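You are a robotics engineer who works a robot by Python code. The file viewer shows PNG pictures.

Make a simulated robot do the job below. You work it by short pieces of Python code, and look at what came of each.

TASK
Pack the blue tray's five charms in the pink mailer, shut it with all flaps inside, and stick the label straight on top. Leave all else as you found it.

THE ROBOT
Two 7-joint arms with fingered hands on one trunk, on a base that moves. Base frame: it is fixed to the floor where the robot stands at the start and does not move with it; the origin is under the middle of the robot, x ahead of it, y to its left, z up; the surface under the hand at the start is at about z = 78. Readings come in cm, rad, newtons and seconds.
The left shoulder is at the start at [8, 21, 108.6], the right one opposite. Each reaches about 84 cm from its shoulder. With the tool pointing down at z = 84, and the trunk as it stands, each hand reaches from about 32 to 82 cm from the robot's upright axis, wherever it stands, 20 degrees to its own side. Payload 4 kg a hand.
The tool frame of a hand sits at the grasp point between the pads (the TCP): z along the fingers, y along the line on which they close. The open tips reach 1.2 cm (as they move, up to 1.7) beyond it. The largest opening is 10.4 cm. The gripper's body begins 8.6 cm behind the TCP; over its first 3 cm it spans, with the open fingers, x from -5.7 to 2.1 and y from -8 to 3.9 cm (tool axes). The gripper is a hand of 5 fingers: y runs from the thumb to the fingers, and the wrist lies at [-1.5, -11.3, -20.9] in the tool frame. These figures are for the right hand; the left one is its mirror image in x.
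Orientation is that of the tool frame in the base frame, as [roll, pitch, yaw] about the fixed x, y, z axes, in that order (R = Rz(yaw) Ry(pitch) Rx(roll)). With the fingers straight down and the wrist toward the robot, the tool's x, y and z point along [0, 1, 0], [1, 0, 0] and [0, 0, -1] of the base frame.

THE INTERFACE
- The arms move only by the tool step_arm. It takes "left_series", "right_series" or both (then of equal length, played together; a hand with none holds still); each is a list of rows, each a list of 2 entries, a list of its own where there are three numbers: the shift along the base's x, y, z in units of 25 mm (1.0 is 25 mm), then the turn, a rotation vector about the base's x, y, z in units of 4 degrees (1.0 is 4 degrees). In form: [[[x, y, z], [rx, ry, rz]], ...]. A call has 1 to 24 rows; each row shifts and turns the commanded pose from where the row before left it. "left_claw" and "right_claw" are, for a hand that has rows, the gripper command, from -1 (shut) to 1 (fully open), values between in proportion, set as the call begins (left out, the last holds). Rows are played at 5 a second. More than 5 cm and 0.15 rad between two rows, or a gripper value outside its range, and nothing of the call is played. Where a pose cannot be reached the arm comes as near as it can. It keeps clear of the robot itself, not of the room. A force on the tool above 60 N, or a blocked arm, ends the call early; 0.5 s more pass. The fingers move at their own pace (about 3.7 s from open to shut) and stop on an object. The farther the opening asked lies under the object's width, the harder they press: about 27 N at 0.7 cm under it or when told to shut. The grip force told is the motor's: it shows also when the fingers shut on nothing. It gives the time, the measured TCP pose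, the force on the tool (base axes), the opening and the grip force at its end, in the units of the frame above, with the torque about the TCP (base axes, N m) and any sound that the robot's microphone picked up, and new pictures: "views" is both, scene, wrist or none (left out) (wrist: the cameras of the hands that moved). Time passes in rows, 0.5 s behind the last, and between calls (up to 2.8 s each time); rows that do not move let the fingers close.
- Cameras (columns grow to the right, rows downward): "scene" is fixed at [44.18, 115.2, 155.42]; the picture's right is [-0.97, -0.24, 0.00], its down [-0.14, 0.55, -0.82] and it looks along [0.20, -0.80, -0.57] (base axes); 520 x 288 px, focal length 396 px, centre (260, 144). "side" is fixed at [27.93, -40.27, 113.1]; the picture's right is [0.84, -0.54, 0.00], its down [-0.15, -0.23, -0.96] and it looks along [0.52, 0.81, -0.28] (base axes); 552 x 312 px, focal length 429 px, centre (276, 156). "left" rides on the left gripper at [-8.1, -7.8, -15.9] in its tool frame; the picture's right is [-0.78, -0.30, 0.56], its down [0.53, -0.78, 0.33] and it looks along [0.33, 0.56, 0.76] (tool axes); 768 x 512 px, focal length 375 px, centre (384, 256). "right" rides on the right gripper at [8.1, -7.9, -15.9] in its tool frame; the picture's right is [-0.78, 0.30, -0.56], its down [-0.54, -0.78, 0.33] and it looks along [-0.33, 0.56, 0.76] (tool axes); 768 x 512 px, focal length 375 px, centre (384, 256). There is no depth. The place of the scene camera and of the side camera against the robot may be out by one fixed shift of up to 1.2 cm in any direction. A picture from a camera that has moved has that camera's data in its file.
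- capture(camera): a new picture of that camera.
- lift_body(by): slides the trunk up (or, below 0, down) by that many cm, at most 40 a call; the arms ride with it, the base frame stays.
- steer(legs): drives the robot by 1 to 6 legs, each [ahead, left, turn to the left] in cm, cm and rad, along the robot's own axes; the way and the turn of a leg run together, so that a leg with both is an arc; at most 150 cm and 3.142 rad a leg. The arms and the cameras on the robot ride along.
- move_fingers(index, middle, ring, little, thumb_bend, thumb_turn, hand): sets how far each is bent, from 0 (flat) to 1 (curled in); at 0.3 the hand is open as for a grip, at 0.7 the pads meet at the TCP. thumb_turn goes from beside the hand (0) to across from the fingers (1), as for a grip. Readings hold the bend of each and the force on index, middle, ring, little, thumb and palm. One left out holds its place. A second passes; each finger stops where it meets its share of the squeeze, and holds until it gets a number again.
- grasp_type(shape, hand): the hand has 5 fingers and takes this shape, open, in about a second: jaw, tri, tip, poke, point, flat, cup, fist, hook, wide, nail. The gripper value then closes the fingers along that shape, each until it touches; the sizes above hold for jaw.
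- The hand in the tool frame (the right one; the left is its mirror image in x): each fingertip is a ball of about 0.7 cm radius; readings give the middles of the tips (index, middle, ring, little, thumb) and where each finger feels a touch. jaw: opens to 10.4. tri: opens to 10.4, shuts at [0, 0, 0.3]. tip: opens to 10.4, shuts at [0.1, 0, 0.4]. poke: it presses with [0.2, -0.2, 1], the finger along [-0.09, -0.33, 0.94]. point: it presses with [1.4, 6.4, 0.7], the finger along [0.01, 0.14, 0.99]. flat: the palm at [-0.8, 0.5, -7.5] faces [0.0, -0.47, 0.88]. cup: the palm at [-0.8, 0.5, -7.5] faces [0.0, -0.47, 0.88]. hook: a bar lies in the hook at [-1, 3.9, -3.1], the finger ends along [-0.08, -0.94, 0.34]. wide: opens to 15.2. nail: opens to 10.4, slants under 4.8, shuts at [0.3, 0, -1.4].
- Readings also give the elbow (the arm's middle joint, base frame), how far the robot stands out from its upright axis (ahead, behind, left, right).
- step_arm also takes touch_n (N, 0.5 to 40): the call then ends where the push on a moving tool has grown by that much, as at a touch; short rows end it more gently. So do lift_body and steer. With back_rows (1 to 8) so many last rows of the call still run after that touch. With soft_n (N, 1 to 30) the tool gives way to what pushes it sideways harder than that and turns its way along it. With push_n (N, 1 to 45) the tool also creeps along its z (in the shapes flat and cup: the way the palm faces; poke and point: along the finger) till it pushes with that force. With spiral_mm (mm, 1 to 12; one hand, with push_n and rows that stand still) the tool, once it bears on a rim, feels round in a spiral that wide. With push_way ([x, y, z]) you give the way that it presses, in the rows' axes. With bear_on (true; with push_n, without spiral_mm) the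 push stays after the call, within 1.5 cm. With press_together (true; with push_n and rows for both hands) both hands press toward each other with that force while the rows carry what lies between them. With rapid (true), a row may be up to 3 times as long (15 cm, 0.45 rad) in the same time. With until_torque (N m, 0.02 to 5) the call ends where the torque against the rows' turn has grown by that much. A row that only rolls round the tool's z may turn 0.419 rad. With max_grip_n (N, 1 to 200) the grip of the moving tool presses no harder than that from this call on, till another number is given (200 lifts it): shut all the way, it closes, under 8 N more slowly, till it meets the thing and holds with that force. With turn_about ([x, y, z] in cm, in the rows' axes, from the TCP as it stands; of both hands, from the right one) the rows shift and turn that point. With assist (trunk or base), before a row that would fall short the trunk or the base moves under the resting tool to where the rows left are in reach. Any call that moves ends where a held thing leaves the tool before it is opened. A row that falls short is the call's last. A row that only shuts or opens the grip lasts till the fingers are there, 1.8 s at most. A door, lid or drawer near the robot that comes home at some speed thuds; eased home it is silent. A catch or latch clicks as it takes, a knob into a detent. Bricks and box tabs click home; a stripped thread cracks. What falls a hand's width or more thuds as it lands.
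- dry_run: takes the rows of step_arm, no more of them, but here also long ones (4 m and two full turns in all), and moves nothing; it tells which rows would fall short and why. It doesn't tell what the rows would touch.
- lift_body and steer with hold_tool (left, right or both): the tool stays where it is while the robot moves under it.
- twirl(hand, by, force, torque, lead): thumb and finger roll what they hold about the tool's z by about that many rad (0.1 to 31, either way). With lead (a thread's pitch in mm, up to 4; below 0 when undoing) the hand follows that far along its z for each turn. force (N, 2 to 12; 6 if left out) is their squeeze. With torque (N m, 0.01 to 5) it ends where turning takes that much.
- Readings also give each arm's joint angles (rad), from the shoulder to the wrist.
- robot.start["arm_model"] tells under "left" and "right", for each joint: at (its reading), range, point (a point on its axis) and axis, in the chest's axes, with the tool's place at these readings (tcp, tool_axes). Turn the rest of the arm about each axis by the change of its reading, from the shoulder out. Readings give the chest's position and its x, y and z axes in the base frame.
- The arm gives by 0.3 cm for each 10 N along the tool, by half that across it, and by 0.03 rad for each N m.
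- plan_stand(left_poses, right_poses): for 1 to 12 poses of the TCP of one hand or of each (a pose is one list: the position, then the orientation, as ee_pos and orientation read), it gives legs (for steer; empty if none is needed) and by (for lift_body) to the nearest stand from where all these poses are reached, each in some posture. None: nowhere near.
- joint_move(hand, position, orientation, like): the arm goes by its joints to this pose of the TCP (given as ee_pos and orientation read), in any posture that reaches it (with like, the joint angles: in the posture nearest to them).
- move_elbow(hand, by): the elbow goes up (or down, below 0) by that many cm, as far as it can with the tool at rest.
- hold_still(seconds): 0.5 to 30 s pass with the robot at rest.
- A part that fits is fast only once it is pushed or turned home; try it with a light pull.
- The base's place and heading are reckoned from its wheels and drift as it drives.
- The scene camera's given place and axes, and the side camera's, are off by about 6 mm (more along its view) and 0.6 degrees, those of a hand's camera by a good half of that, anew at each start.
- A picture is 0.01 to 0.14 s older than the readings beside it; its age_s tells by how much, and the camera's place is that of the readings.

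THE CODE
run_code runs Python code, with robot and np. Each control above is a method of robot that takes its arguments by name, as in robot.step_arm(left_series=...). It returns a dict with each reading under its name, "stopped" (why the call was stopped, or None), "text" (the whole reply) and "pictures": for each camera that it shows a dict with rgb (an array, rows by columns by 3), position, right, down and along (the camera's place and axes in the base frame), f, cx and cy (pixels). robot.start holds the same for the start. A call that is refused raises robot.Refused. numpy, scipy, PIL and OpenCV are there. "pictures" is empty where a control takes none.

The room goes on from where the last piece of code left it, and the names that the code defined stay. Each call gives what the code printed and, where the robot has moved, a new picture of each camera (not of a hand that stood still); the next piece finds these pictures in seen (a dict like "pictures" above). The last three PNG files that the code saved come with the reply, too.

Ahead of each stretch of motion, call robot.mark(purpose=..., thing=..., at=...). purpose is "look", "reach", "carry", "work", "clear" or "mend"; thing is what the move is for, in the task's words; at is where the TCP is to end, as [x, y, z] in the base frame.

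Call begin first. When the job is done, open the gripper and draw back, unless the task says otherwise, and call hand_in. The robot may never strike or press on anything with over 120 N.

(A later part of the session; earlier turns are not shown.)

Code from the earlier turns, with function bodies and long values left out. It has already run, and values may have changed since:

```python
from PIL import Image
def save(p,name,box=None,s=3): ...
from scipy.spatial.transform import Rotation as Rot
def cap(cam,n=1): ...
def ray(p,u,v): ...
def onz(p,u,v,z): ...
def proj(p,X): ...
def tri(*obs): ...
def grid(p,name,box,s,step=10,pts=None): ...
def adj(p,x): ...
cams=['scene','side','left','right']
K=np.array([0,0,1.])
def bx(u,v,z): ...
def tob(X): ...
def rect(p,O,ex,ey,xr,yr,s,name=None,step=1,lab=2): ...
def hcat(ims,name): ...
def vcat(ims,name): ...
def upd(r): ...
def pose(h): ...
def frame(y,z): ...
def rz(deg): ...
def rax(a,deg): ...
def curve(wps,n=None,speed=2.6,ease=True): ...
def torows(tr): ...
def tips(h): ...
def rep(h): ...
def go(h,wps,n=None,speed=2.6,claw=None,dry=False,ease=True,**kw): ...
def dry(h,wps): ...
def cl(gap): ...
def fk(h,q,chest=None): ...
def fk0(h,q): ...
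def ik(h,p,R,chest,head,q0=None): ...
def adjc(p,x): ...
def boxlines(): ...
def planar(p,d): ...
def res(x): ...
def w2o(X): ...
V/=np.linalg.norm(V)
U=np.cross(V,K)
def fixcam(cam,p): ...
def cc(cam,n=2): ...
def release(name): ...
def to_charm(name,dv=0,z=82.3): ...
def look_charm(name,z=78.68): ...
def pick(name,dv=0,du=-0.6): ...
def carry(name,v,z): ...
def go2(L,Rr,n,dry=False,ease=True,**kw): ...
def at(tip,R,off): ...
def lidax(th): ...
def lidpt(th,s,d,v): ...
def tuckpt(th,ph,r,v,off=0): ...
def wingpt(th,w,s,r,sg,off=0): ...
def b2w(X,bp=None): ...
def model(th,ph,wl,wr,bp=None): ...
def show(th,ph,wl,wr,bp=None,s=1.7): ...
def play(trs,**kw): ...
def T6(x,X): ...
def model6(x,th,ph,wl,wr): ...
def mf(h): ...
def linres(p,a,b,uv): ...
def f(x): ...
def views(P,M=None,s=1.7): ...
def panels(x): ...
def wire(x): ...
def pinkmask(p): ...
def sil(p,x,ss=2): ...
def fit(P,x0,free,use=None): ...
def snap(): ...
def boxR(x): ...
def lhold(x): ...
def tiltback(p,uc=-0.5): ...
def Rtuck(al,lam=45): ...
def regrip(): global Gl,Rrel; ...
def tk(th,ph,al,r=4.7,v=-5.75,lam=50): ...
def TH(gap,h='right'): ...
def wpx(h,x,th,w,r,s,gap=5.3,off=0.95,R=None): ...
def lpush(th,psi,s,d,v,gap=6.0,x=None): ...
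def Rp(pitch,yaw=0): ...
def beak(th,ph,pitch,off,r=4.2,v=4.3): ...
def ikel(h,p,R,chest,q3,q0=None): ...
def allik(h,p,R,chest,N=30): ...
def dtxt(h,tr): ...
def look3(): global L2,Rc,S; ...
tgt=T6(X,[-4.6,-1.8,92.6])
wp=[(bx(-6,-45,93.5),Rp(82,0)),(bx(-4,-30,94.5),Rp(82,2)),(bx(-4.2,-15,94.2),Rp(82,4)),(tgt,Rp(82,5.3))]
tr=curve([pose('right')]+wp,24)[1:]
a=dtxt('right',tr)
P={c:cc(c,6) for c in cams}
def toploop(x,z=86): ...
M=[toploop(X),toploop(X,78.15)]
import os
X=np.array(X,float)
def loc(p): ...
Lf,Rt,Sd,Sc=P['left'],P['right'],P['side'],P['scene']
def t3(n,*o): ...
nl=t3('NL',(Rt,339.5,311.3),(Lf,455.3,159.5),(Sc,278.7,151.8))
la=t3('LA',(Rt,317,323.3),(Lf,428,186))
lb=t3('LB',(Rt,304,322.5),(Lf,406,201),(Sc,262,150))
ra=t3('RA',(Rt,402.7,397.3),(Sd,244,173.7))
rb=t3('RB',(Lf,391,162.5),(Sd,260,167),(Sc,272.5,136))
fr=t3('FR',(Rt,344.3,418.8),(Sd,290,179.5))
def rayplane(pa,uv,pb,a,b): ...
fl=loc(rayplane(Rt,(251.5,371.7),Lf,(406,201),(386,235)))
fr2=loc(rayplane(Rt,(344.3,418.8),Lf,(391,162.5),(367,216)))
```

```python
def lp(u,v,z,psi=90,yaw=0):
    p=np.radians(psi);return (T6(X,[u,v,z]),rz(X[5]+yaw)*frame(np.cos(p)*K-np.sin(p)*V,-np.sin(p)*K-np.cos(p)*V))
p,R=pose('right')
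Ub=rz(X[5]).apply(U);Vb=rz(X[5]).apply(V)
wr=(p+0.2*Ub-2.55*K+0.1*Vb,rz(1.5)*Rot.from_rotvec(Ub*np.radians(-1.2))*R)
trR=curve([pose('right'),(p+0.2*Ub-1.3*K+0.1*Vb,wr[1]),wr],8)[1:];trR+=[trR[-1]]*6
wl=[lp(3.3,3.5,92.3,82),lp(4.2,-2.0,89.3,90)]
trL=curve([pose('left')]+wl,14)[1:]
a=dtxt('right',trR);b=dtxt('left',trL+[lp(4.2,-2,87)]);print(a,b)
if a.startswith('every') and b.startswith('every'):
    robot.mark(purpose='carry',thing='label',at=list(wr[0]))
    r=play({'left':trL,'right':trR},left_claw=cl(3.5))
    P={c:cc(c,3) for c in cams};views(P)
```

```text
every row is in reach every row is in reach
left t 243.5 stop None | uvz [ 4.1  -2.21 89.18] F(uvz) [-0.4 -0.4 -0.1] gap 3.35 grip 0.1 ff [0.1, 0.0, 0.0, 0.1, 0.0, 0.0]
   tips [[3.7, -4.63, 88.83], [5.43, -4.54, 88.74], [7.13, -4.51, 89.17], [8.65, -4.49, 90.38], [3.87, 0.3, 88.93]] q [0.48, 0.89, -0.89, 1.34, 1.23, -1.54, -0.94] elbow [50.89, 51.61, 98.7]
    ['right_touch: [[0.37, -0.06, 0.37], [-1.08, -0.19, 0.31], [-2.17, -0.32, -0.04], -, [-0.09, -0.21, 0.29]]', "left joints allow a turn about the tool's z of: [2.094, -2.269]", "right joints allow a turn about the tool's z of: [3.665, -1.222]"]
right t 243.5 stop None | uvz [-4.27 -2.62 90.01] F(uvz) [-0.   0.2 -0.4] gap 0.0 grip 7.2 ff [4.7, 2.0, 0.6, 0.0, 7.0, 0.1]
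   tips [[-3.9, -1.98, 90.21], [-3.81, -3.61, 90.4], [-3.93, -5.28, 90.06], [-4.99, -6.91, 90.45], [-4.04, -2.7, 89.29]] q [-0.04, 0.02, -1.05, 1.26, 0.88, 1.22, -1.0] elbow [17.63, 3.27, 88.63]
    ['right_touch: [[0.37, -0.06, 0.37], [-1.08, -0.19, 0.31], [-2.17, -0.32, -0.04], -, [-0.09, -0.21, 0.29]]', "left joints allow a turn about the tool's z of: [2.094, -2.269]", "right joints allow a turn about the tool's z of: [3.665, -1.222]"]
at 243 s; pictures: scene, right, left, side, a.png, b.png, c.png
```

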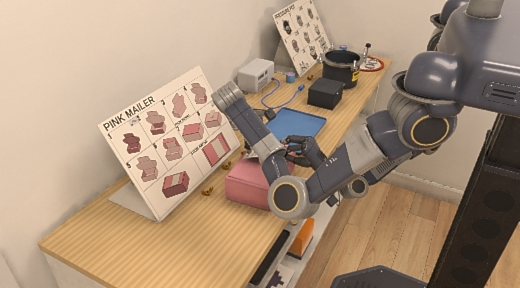

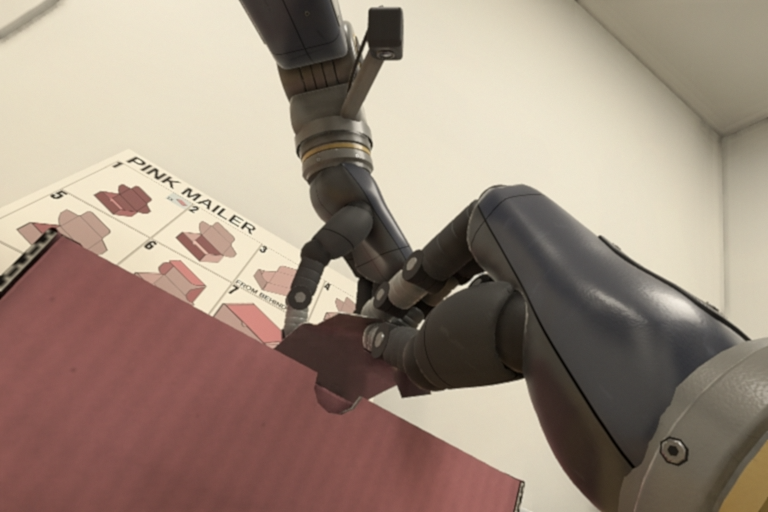

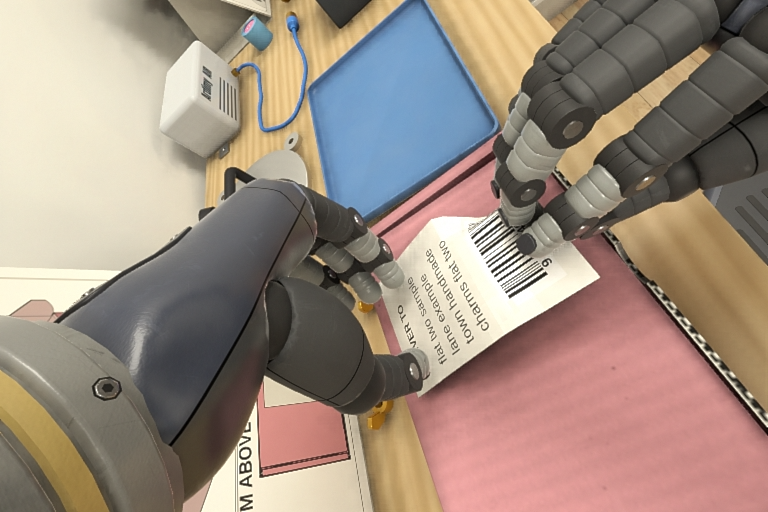

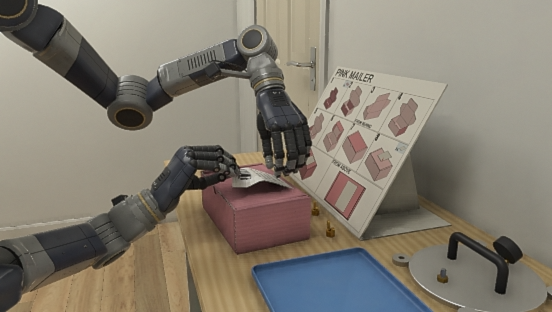

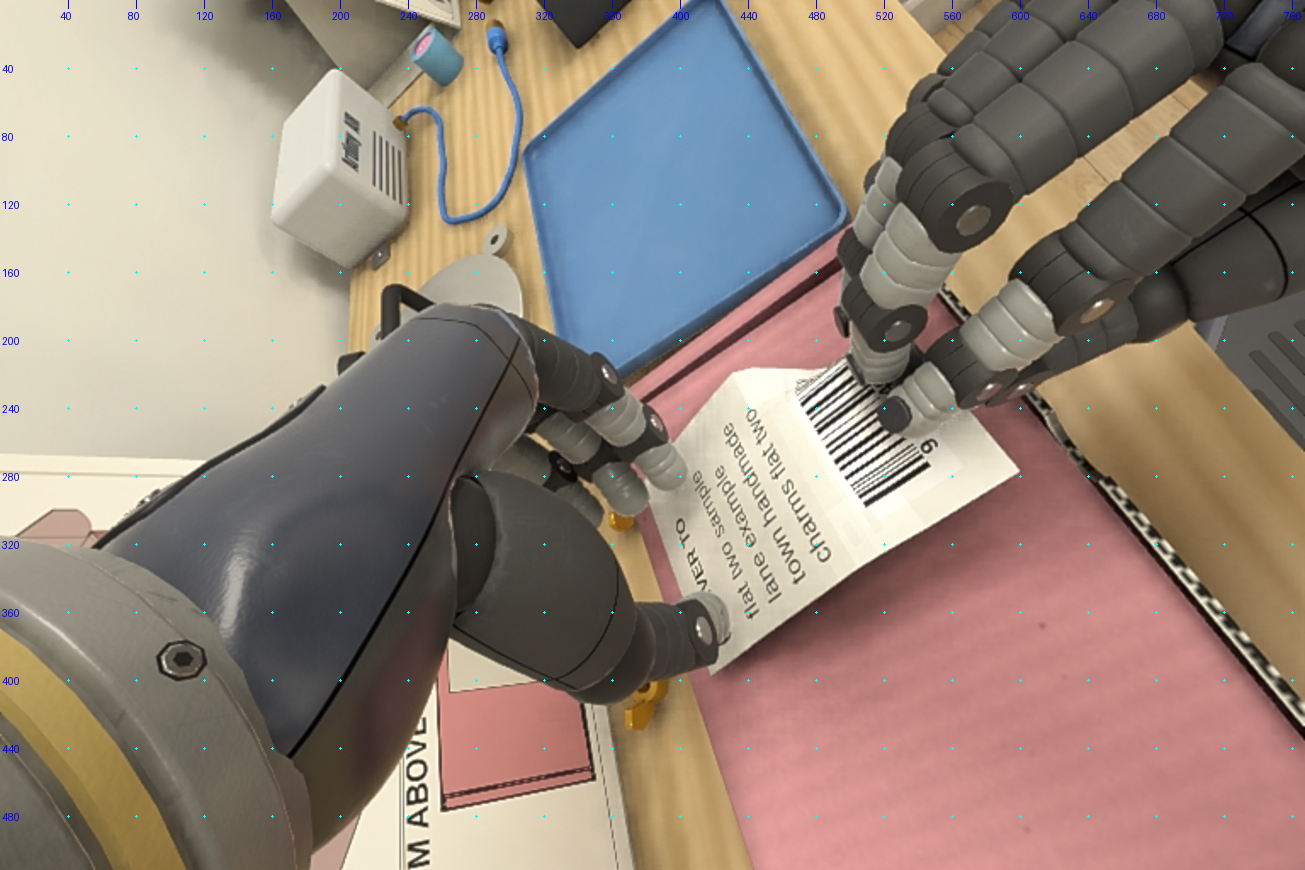

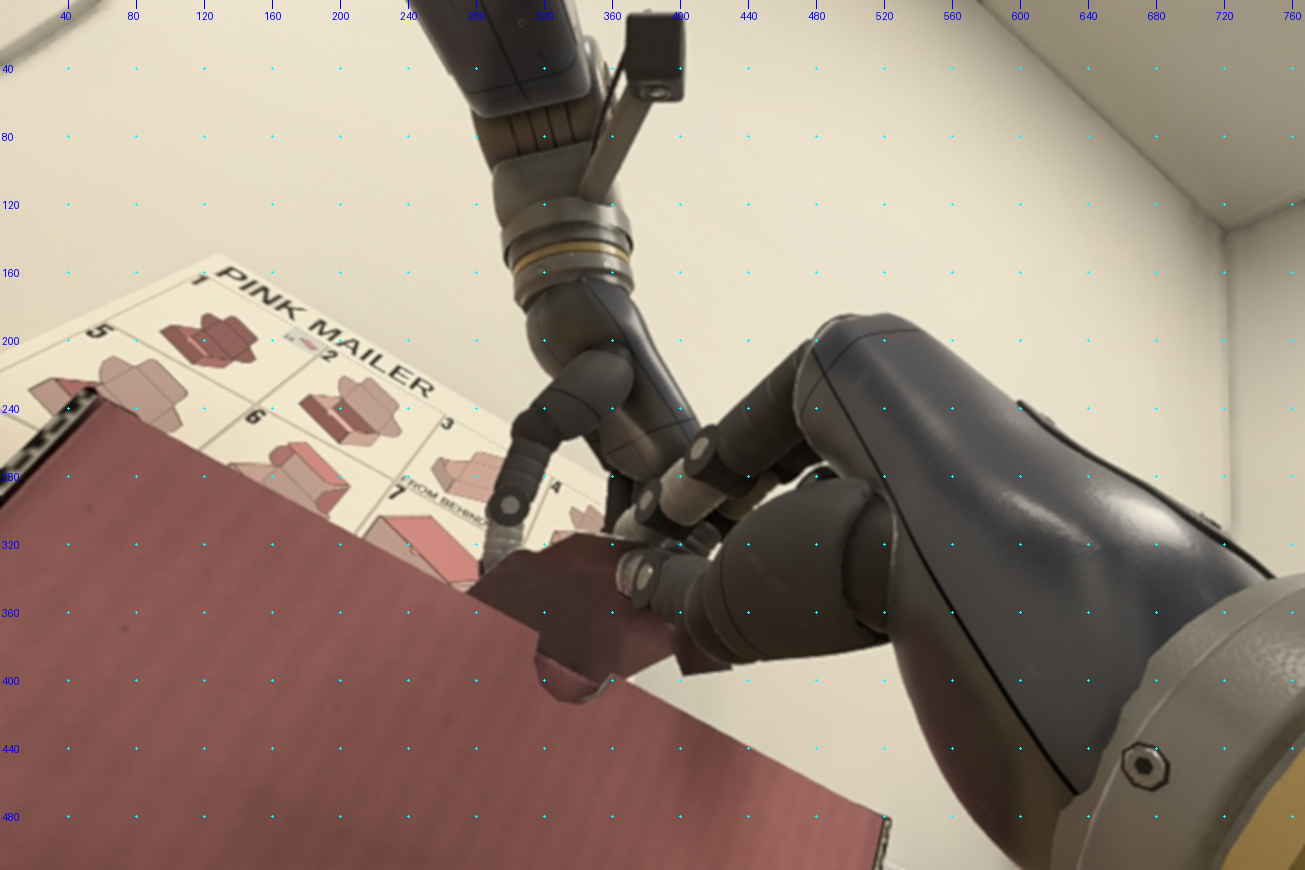

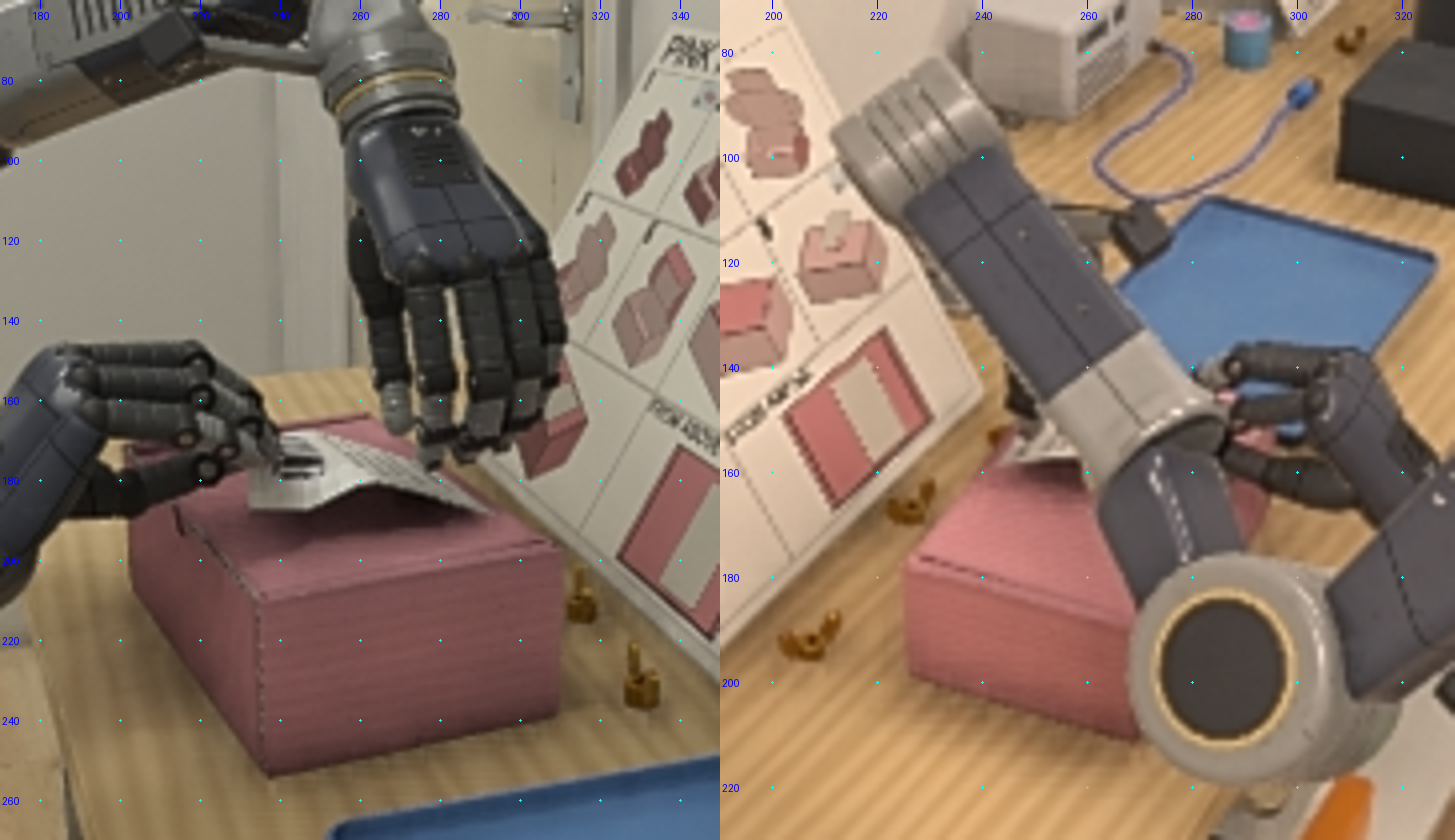

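```python
Lf=cc('left',6)
O=T6(X,[0,0,86.2])
rect(Lf,O,Vb,Ub,(8,-11),(8.5,-8),60,'a.png')
for uv in [(418,397),(408,375),(397,350),(385,310),(380,296)]:print(loc(onz(Lf,*uv,86.2)).round(2))
for uv in [(443,511),(407,404),(389,352),(375,310)]:print('edge',loc(onz(Lf,*uv,86.2)).round(2))
```

```text
[ 5.8   1.19 86.2 ]
[ 5.94 -0.12 86.2 ]
[ 6.08 -1.73 86.2 ]
[ 5.96 -4.41 86.2 ]
[ 5.97 -5.47 86.2 ]
edge [ 6.56  6.35 86.2 ]
edge [ 6.58  1.26 86.2 ]
edge [ 6.63 -1.87 86.2 ]
edge [ 6.64 -4.8  86.2 ]
at 243 s; pictures: a.png
```

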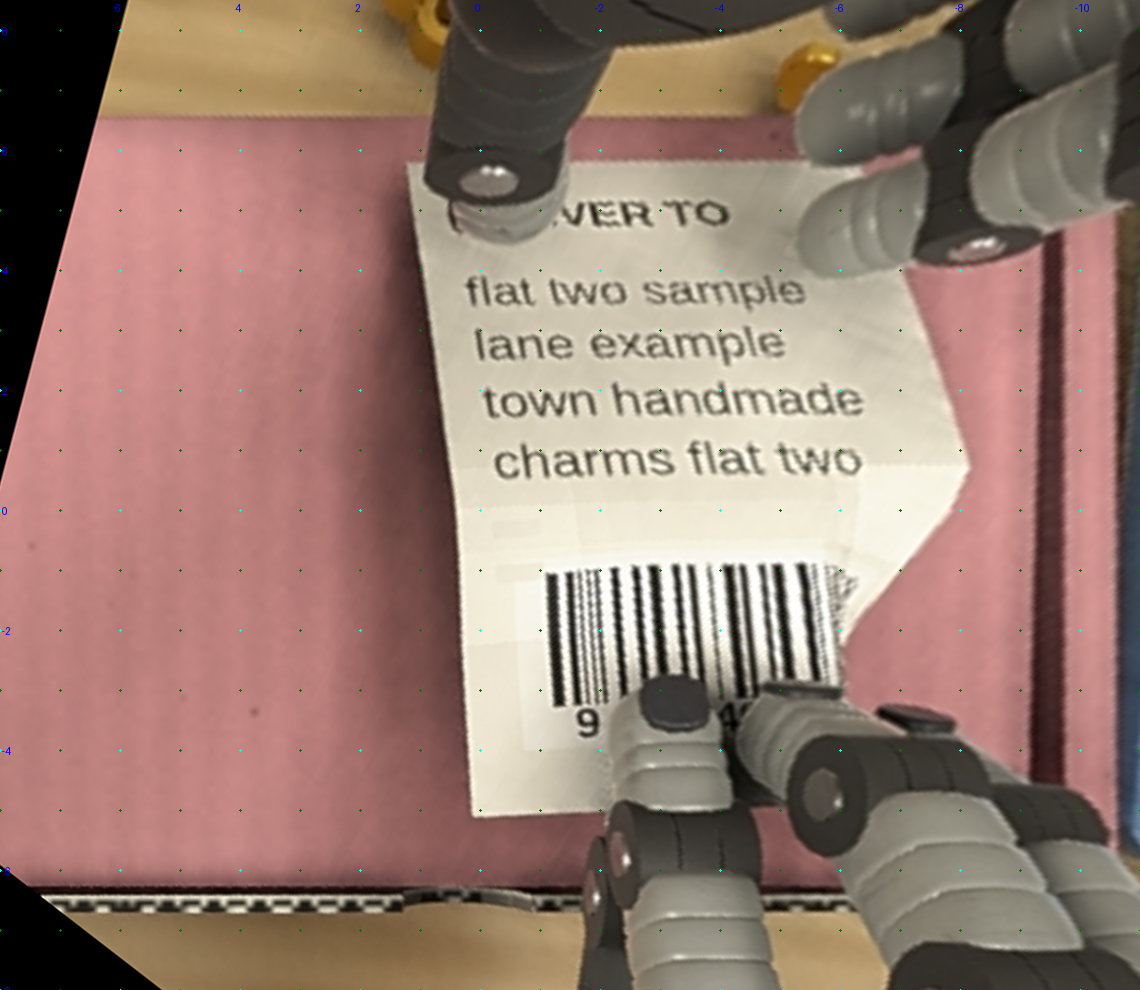

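```python
p,R=pose('right')
wl=lp(4.35,-2.4,87.0)
robot.mark(purpose='work',thing='label',at=list(wl[0]))
r=go2([lp(4.35,-2.4,88.0),wl],[(p-0.7*K,R)],9,touch_n=5)
Lf=cc('left',2);rect(Lf,O,Vb,Ub,(8,-11),(8.5,-8),50,'a.png');grid(cc('side',3),'c.png',(170,120,350,270),6,20)
```

```text
left t 245.7 stop None | uvz [ 4.49 -2.63 87.29] F(uvz) [-0.3  1.1  3.4] gap 3.42 grip 0.0 ff [0.0, 0.5, 0.1, 0.0, 3.6, 0.0]
   tips [[4.1, -5.04, 86.94], [5.83, -4.96, 86.86], [7.53, -4.92, 87.3], [9.04, -4.9, 88.51], [4.26, -0.12, 87.04]] q [0.47, 0.86, -0.9, 1.3, 1.21, -1.5, -0.97] elbow [50.5, 51.47, 98.22]
    ['left_touch: [-, [0.96, 2.23, 1.16], -, -, [-0.42, -2.94, 1.23]]', 'right_touch: [[0.37, -0.15, 0.34], [-1.14, -0.15, 0.21], [-2.21, -0.31, -0.13], -, [-0.01, -0.12, 0.38]]', "left joints allow a turn about the tool's z of: [2.094, -2.443]", "right joints allow a turn about the tool's z of: [3.665, -1.222]"]
right t 245.7 stop None | uvz [-4.22 -2.66 89.42] F(uvz) [-0.2  0.  -0.1] gap 0.0 grip 7.2 ff [4.9, 1.8, 0.4, 0.0, 7.0, 0.1]
   tips [[-3.86, -2.02, 89.62], [-3.77, -3.65, 89.81], [-3.99, -5.45, 89.37], [-4.94, -6.95, 89.86], [-4.03, -2.68, 88.57]] q [-0.05, 0.03, -1.06, 1.23, 0.89, 1.24, -0.99] elbow [17.87, 3.08, 88.94]
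    ['left_touch: [-, [0.96, 2.23, 1.16], -, -, [-0.42, -2.94, 1.23]]', 'right_touch: [[0.37, -0.15, 0.34], [-1.14, -0.15, 0.21], [-2.21, -0.31, -0.13], -, [-0.01, -0.12, 0.38]]', "left joints allow a turn about the tool's z of: [2.094, -2.443]", "right joints allow a turn about the tool's z of: [3.665, -1.222]"]
at 246 s; pictures: scene, right, left, side, a.png, c.png
```

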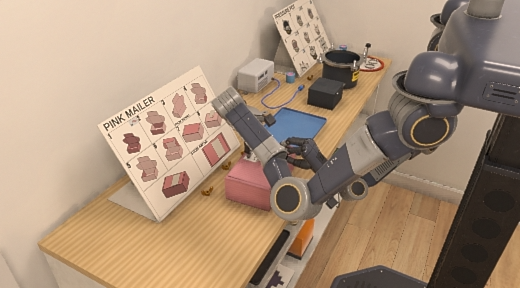

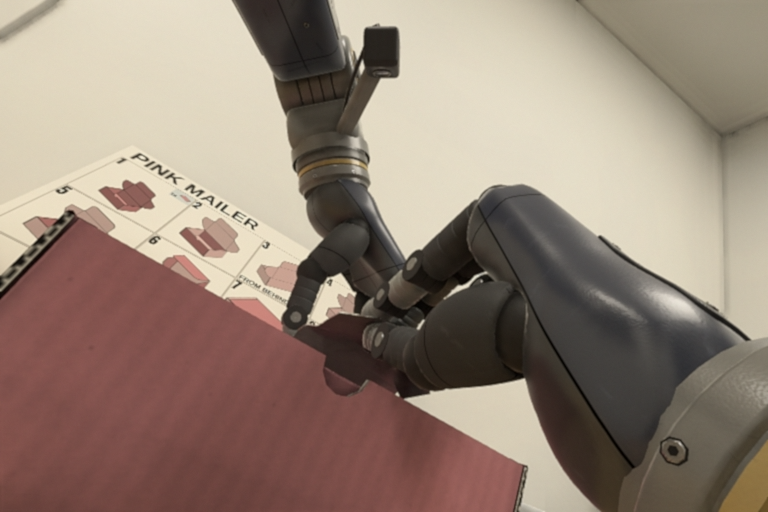

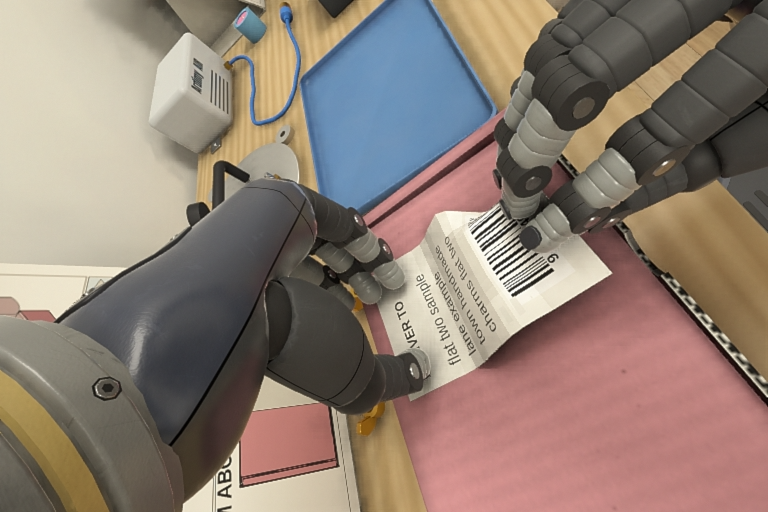

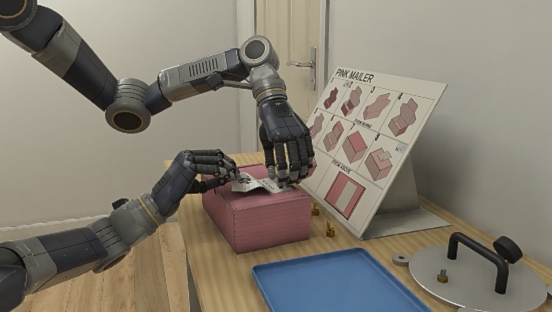

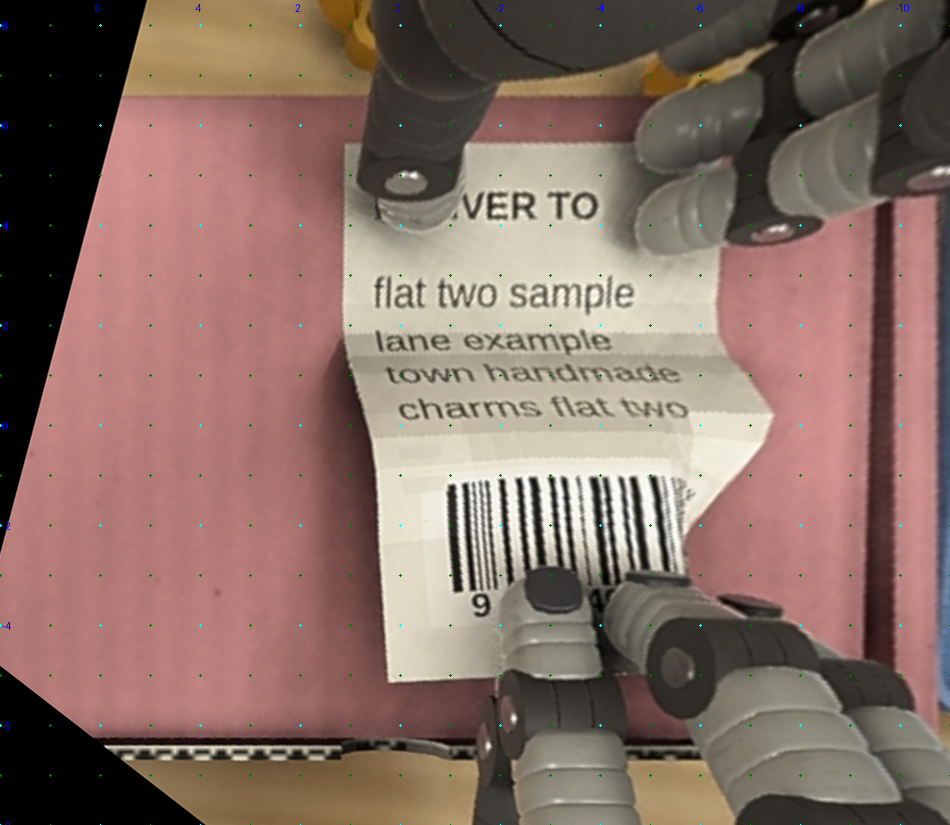

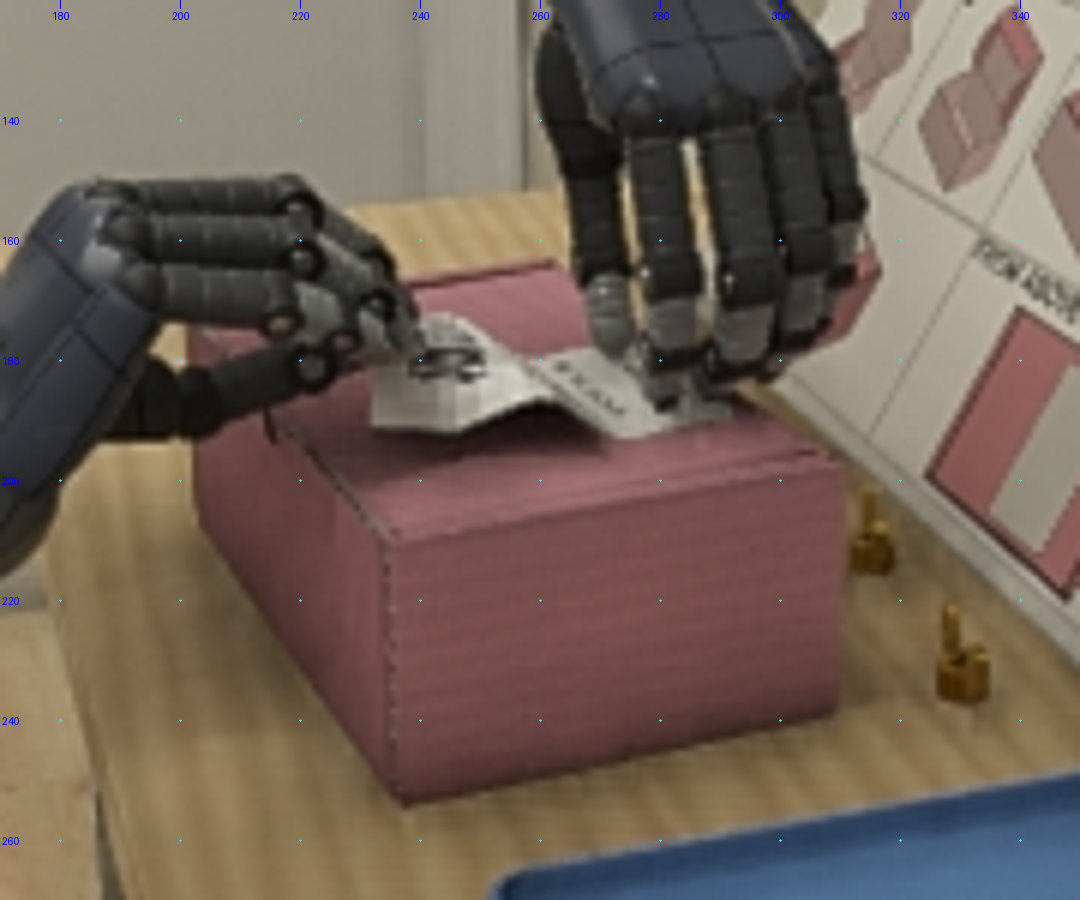

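```python
p,R=pose('right')
tr=[(p+0.15*K,R),(p+0.4*K,R)]+curve([(p+0.4*K,R),(p+0.6*K-2.0*Ub,R),(p+1.2*K-5.5*Ub-0.5*Vb,Rp(76,6))],8)[1:]
a=dtxt('right',tr);print(a)
robot.mark(purpose='clear',thing='label',at=list(tr[-1][0]))
r=play({'right':tr},right_claw=cl(1.4));rep('left')
Lf=cc('left',2);rect(Lf,O,Vb,Ub,(8,-11),(8.5,-8),50,'a.png');grid(cc('side',3),'c.png',(170,120,350,270),6,20)
```

```text
every row is in reach
right t 248.9 stop None | uvz [-9.8  -3.64 90.49] F(uvz) [0.1 0.1 0. ] gap 1.49 grip 0.2 ff [0.0, 0.0, 0.1, 0.0, 0.6, 0.0]
   tips [[-9.14, -2.94, 91.69], [-8.96, -4.6, 91.83], [-9.16, -6.32, 91.9], [-10.17, -7.92, 92.37], [-9.92, -3.68, 88.74]] q [-0.05, -0.24, -0.97, 1.46, 0.77, 1.13, -1.06] elbow [10.11, 4.59, 89.69]
    ['left_touch: [[-0.96, 2.44, 1.23], -, -, -, [-0.38, -2.51, 1.14]]', 'right_touch: [-, -, -, -, [-0.09, -1.01, 0.42]]', "right joints allow a turn about the tool's z of: [3.84, -4.189]"]
left t 248.9 stop None | uvz [ 4.47 -2.62 87.27] F(uvz) [-0.9 -0.8  4.8] gap 3.23 grip 0.1 ff [2.0, 0.0, 0.0, 0.0, 2.5, 0.1]
   tips [[4.08, -5.04, 86.92], [5.81, -4.95, 86.84], [7.5, -4.92, 87.28], [9.02, -4.89, 88.49], [4.31, -0.43, 86.93]] q [0.47, 0.86, -0.9, 1.3, 1.21, -1.5, -0.97] elbow [50.5, 51.47, 98.22]
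    ['left_touch: [[-0.96, 2.44, 1.23], -, -, -, [-0.38, -2.51, 1.14]]', 'right_touch: [-, -, -, -, [-0.09, -1.01, 0.42]]', "right joints allow a turn about the tool's z of: [3.84, -4.189]"]
at 249 s; pictures: scene, right, side, a.png, c.png
```

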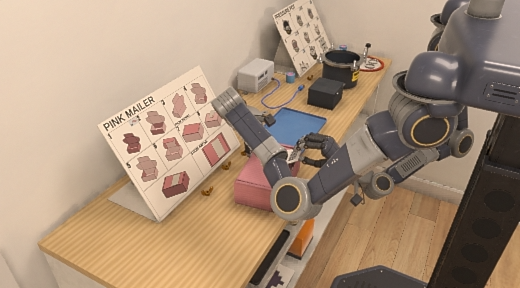

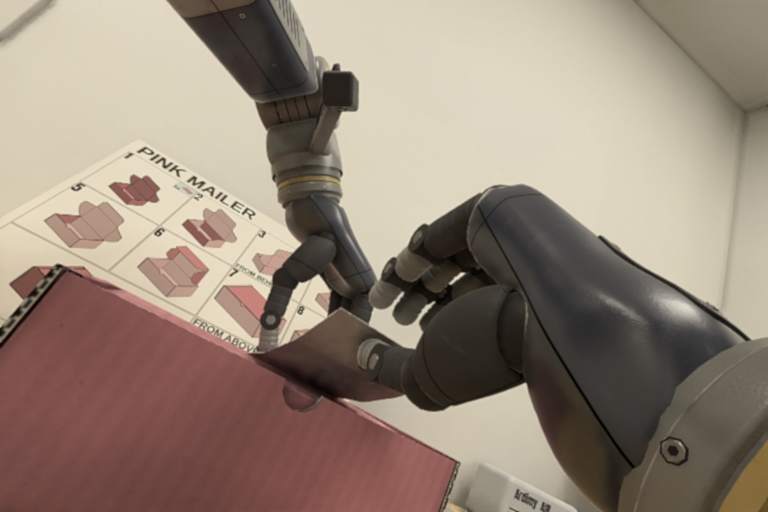

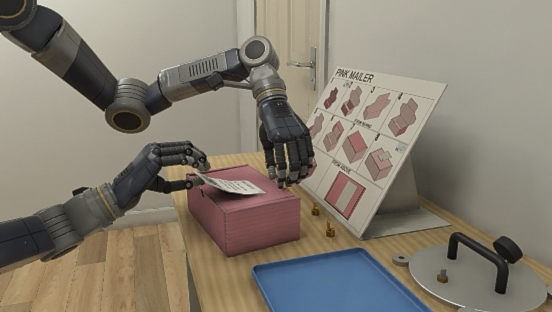

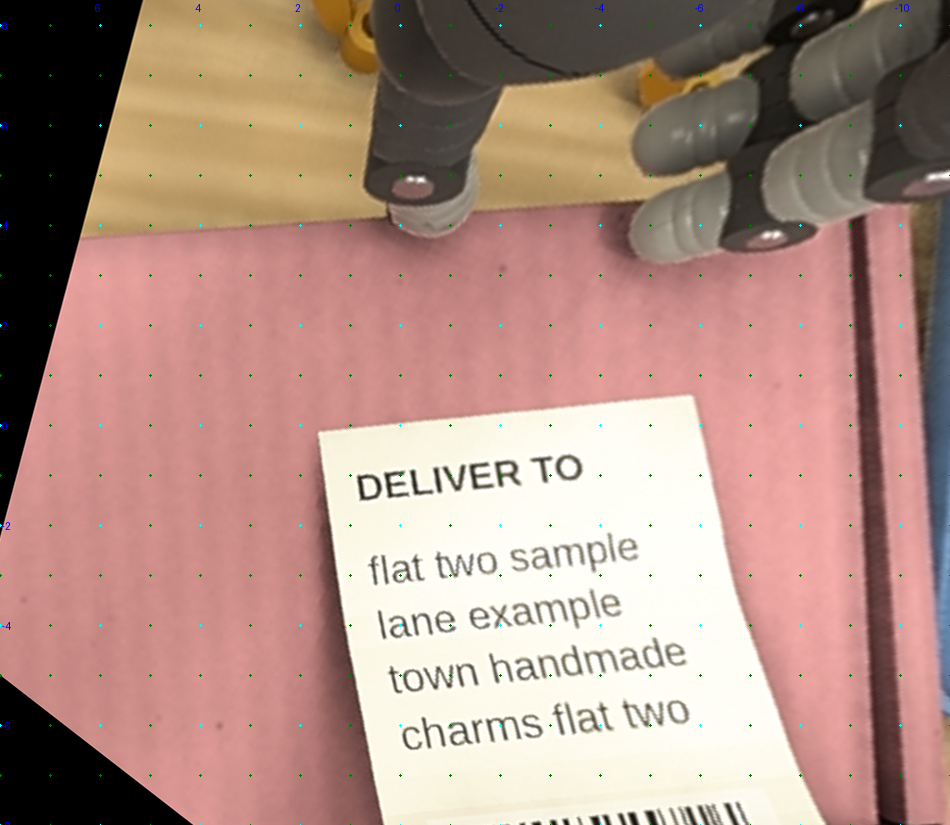

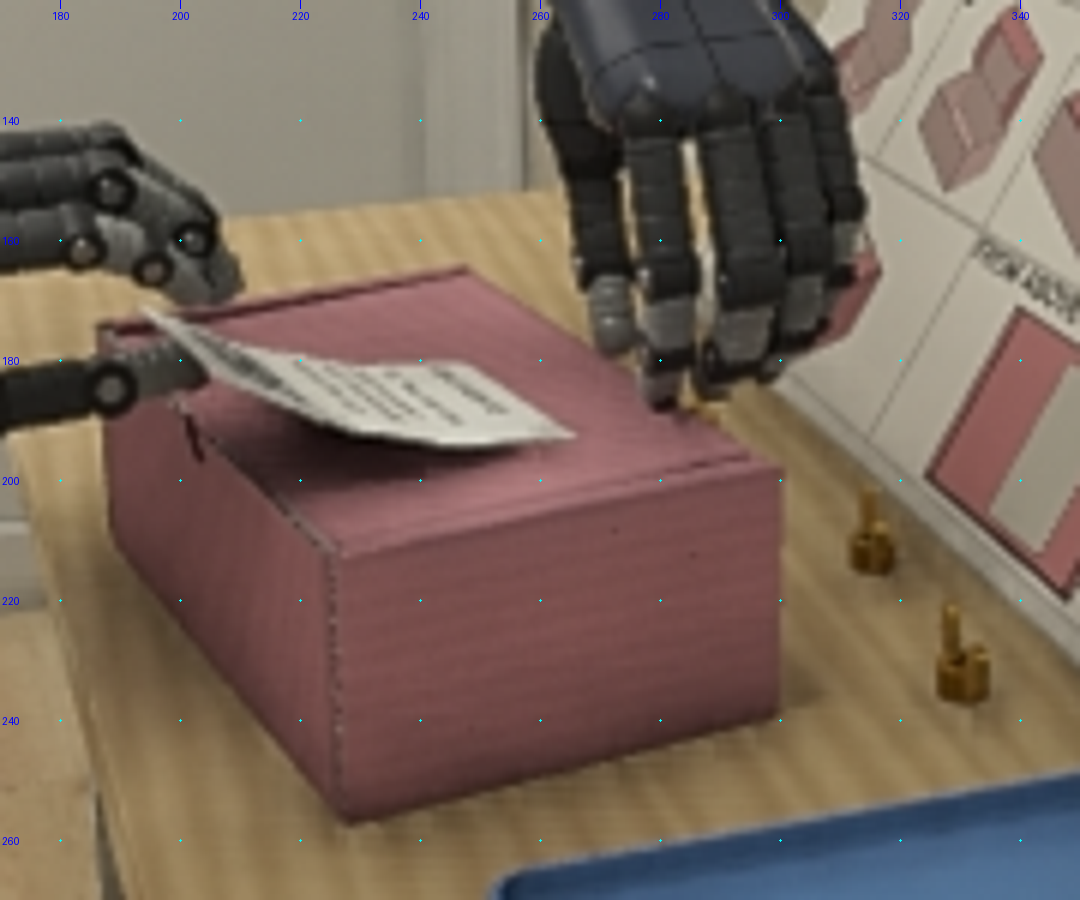

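```python
r=upd(robot.hold_still(seconds=1));rep('right');rep('left');print(r['text'])
P={c:cc(c,4) for c in cams}
grid(P['left'],'a.png',(300,100,768,512),2.8,20)
grid(P['right'],'b.png',(230,250,450,430),6,20)
grid(P['side'],'c.png',(170,135,280,215),11,10)
```

```text
right t 250.0 stop None | uvz [-9.8  -3.64 90.5 ] F(uvz) [-0.3  0.2 -0.6] gap 1.64 grip 0.0 ff [0.0, 0.0, 0.1, 0.0, 0.6, 0.0]
   tips [[-9.15, -2.94, 91.7], [-8.96, -4.6, 91.85], [-9.16, -6.32, 91.91], [-10.17, -7.92, 92.38], [-9.95, -3.65, 88.91]] q [-0.05, -0.24, -0.97, 1.46, 0.77, 1.13, -1.06] elbow [10.11, 4.59, 89.69]
    ['left_mean force: [-0.49, -0.21, 4.82]', 'left_touch: [-, -, -, -, [-0.27, -3.16, 1.2]]', 'right_mean force: [-0.03, -0.03, -0.21]', 'right_touch: [-, -, -, -, [-0.03, -0.89, 0.41]]']
left t 250.0 stop None | uvz [ 4.49 -2.67 87.26] F(uvz) [-0.3 -0.2  5.9] gap 3.51 grip 0.1 ff [0.1, 0.0, 0.0, 0.0, 5.3, 0.0]
   tips [[4.19, -5.33, 86.89], [5.84, -4.99, 86.82], [7.53, -4.96, 87.25], [9.05, -4.94, 88.47], [4.14, 0.13, 86.86]] q [0.46, 0.87, -0.9, 1.3, 1.21, -1.5, -0.97] elbow [50.63, 51.27, 97.99]
    ['left_mean force: [-0.49, -0.21, 4.82]', 'left_touch: [-, -, -, -, [-0.27, -3.16, 1.2]]', 'right_mean force: [-0.03, -0.03, -0.21]', 'right_touch: [-, -, -, -, [-0.03, -0.89, 0.41]]']
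t: 250.0
left_ee_pos: [68.42, 21.26, 87.26]
left_orientation: [-3.139, -0.004, -0.159]
left_wrist_force: [-0.3, -0.1, 5.9]
left_mean force: [-0.49, -0.21, 4.82]
left_moment: [0.17, -0.02, 0.0]
left_finger_gap: 3.51
left_finger_force: 0.1
left_shape: jaw
left_bend: [0.55, 0.57, 0.56, 0.57, 0.57, 1.0]
left_finger forces: [0.1, 0.0, 0.0, 0.0, 5.3, 0.0]
left_fingertips: [[-0.55, 2.62, 0.36], [1.12, 2.44, 0.44], [2.81, 2.56, 0.01], [4.33, 2.68, -1.2], [-0.09, -2.82, 0.41]]
left_touch: [-, -, -, -, [-0.27, -3.16, 1.2]]
left_joint angles: [0.464, 0.866, -0.895, 1.3, 1.21, -1.501, -0.972]
left_elbow: [50.63, 51.27, 97.99]
right_ee_pos: [54.34, 23.88, 90.5]
right_orientation: [1.813, 0.002, 1.423]
right_wrist_force: [-0.2, 0.3, -0.6]
right_mean force: [-0.03, -0.03, -0.21]
right_moment: [0.0, -0.01, -0.02]
right_finger_gap: 1.64
right_finger_force: 0.0
right_shape: jaw
right_bend: [0.65, 0.65, 0.65, 0.65, 0.63, 1.0]
right_finger forces: [0.0, 0.0, 0.1, 0.0, 0.6, 0.0]
right_fingertips: [[0.62, 1.34, 0.41], [-1.05, 1.48, 0.39], [-2.74, 1.45, 0.01], [-4.22, 1.62, -1.24], [0.01, -1.58, 0.23]]
right_touch: [-, -, -, -, [-0.03, -0.89, 0.41]]
right_joint angles: [-0.051, -0.236, -0.972, 1.459, 0.77, 1.126, -1.059]
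right_elbow: [10.11, 4.59, 89.69]
trunk travel left (down, up): [-56.1, 27.9]
robot x, y, heading: [16.31, 27.17, -0.265]
stands out: [58.4, 27.0, 39.7, 29.6]
chest position: [16.36, 27.13, 118.59]
chest axes: [[0.9663, -0.2572, -0.0012], [0.2572, 0.9663, -0.0004], [0.0013, 0.0001, 1.0]]
at 250 s; pictures: scene, side, a.png, b.png, c.png
```

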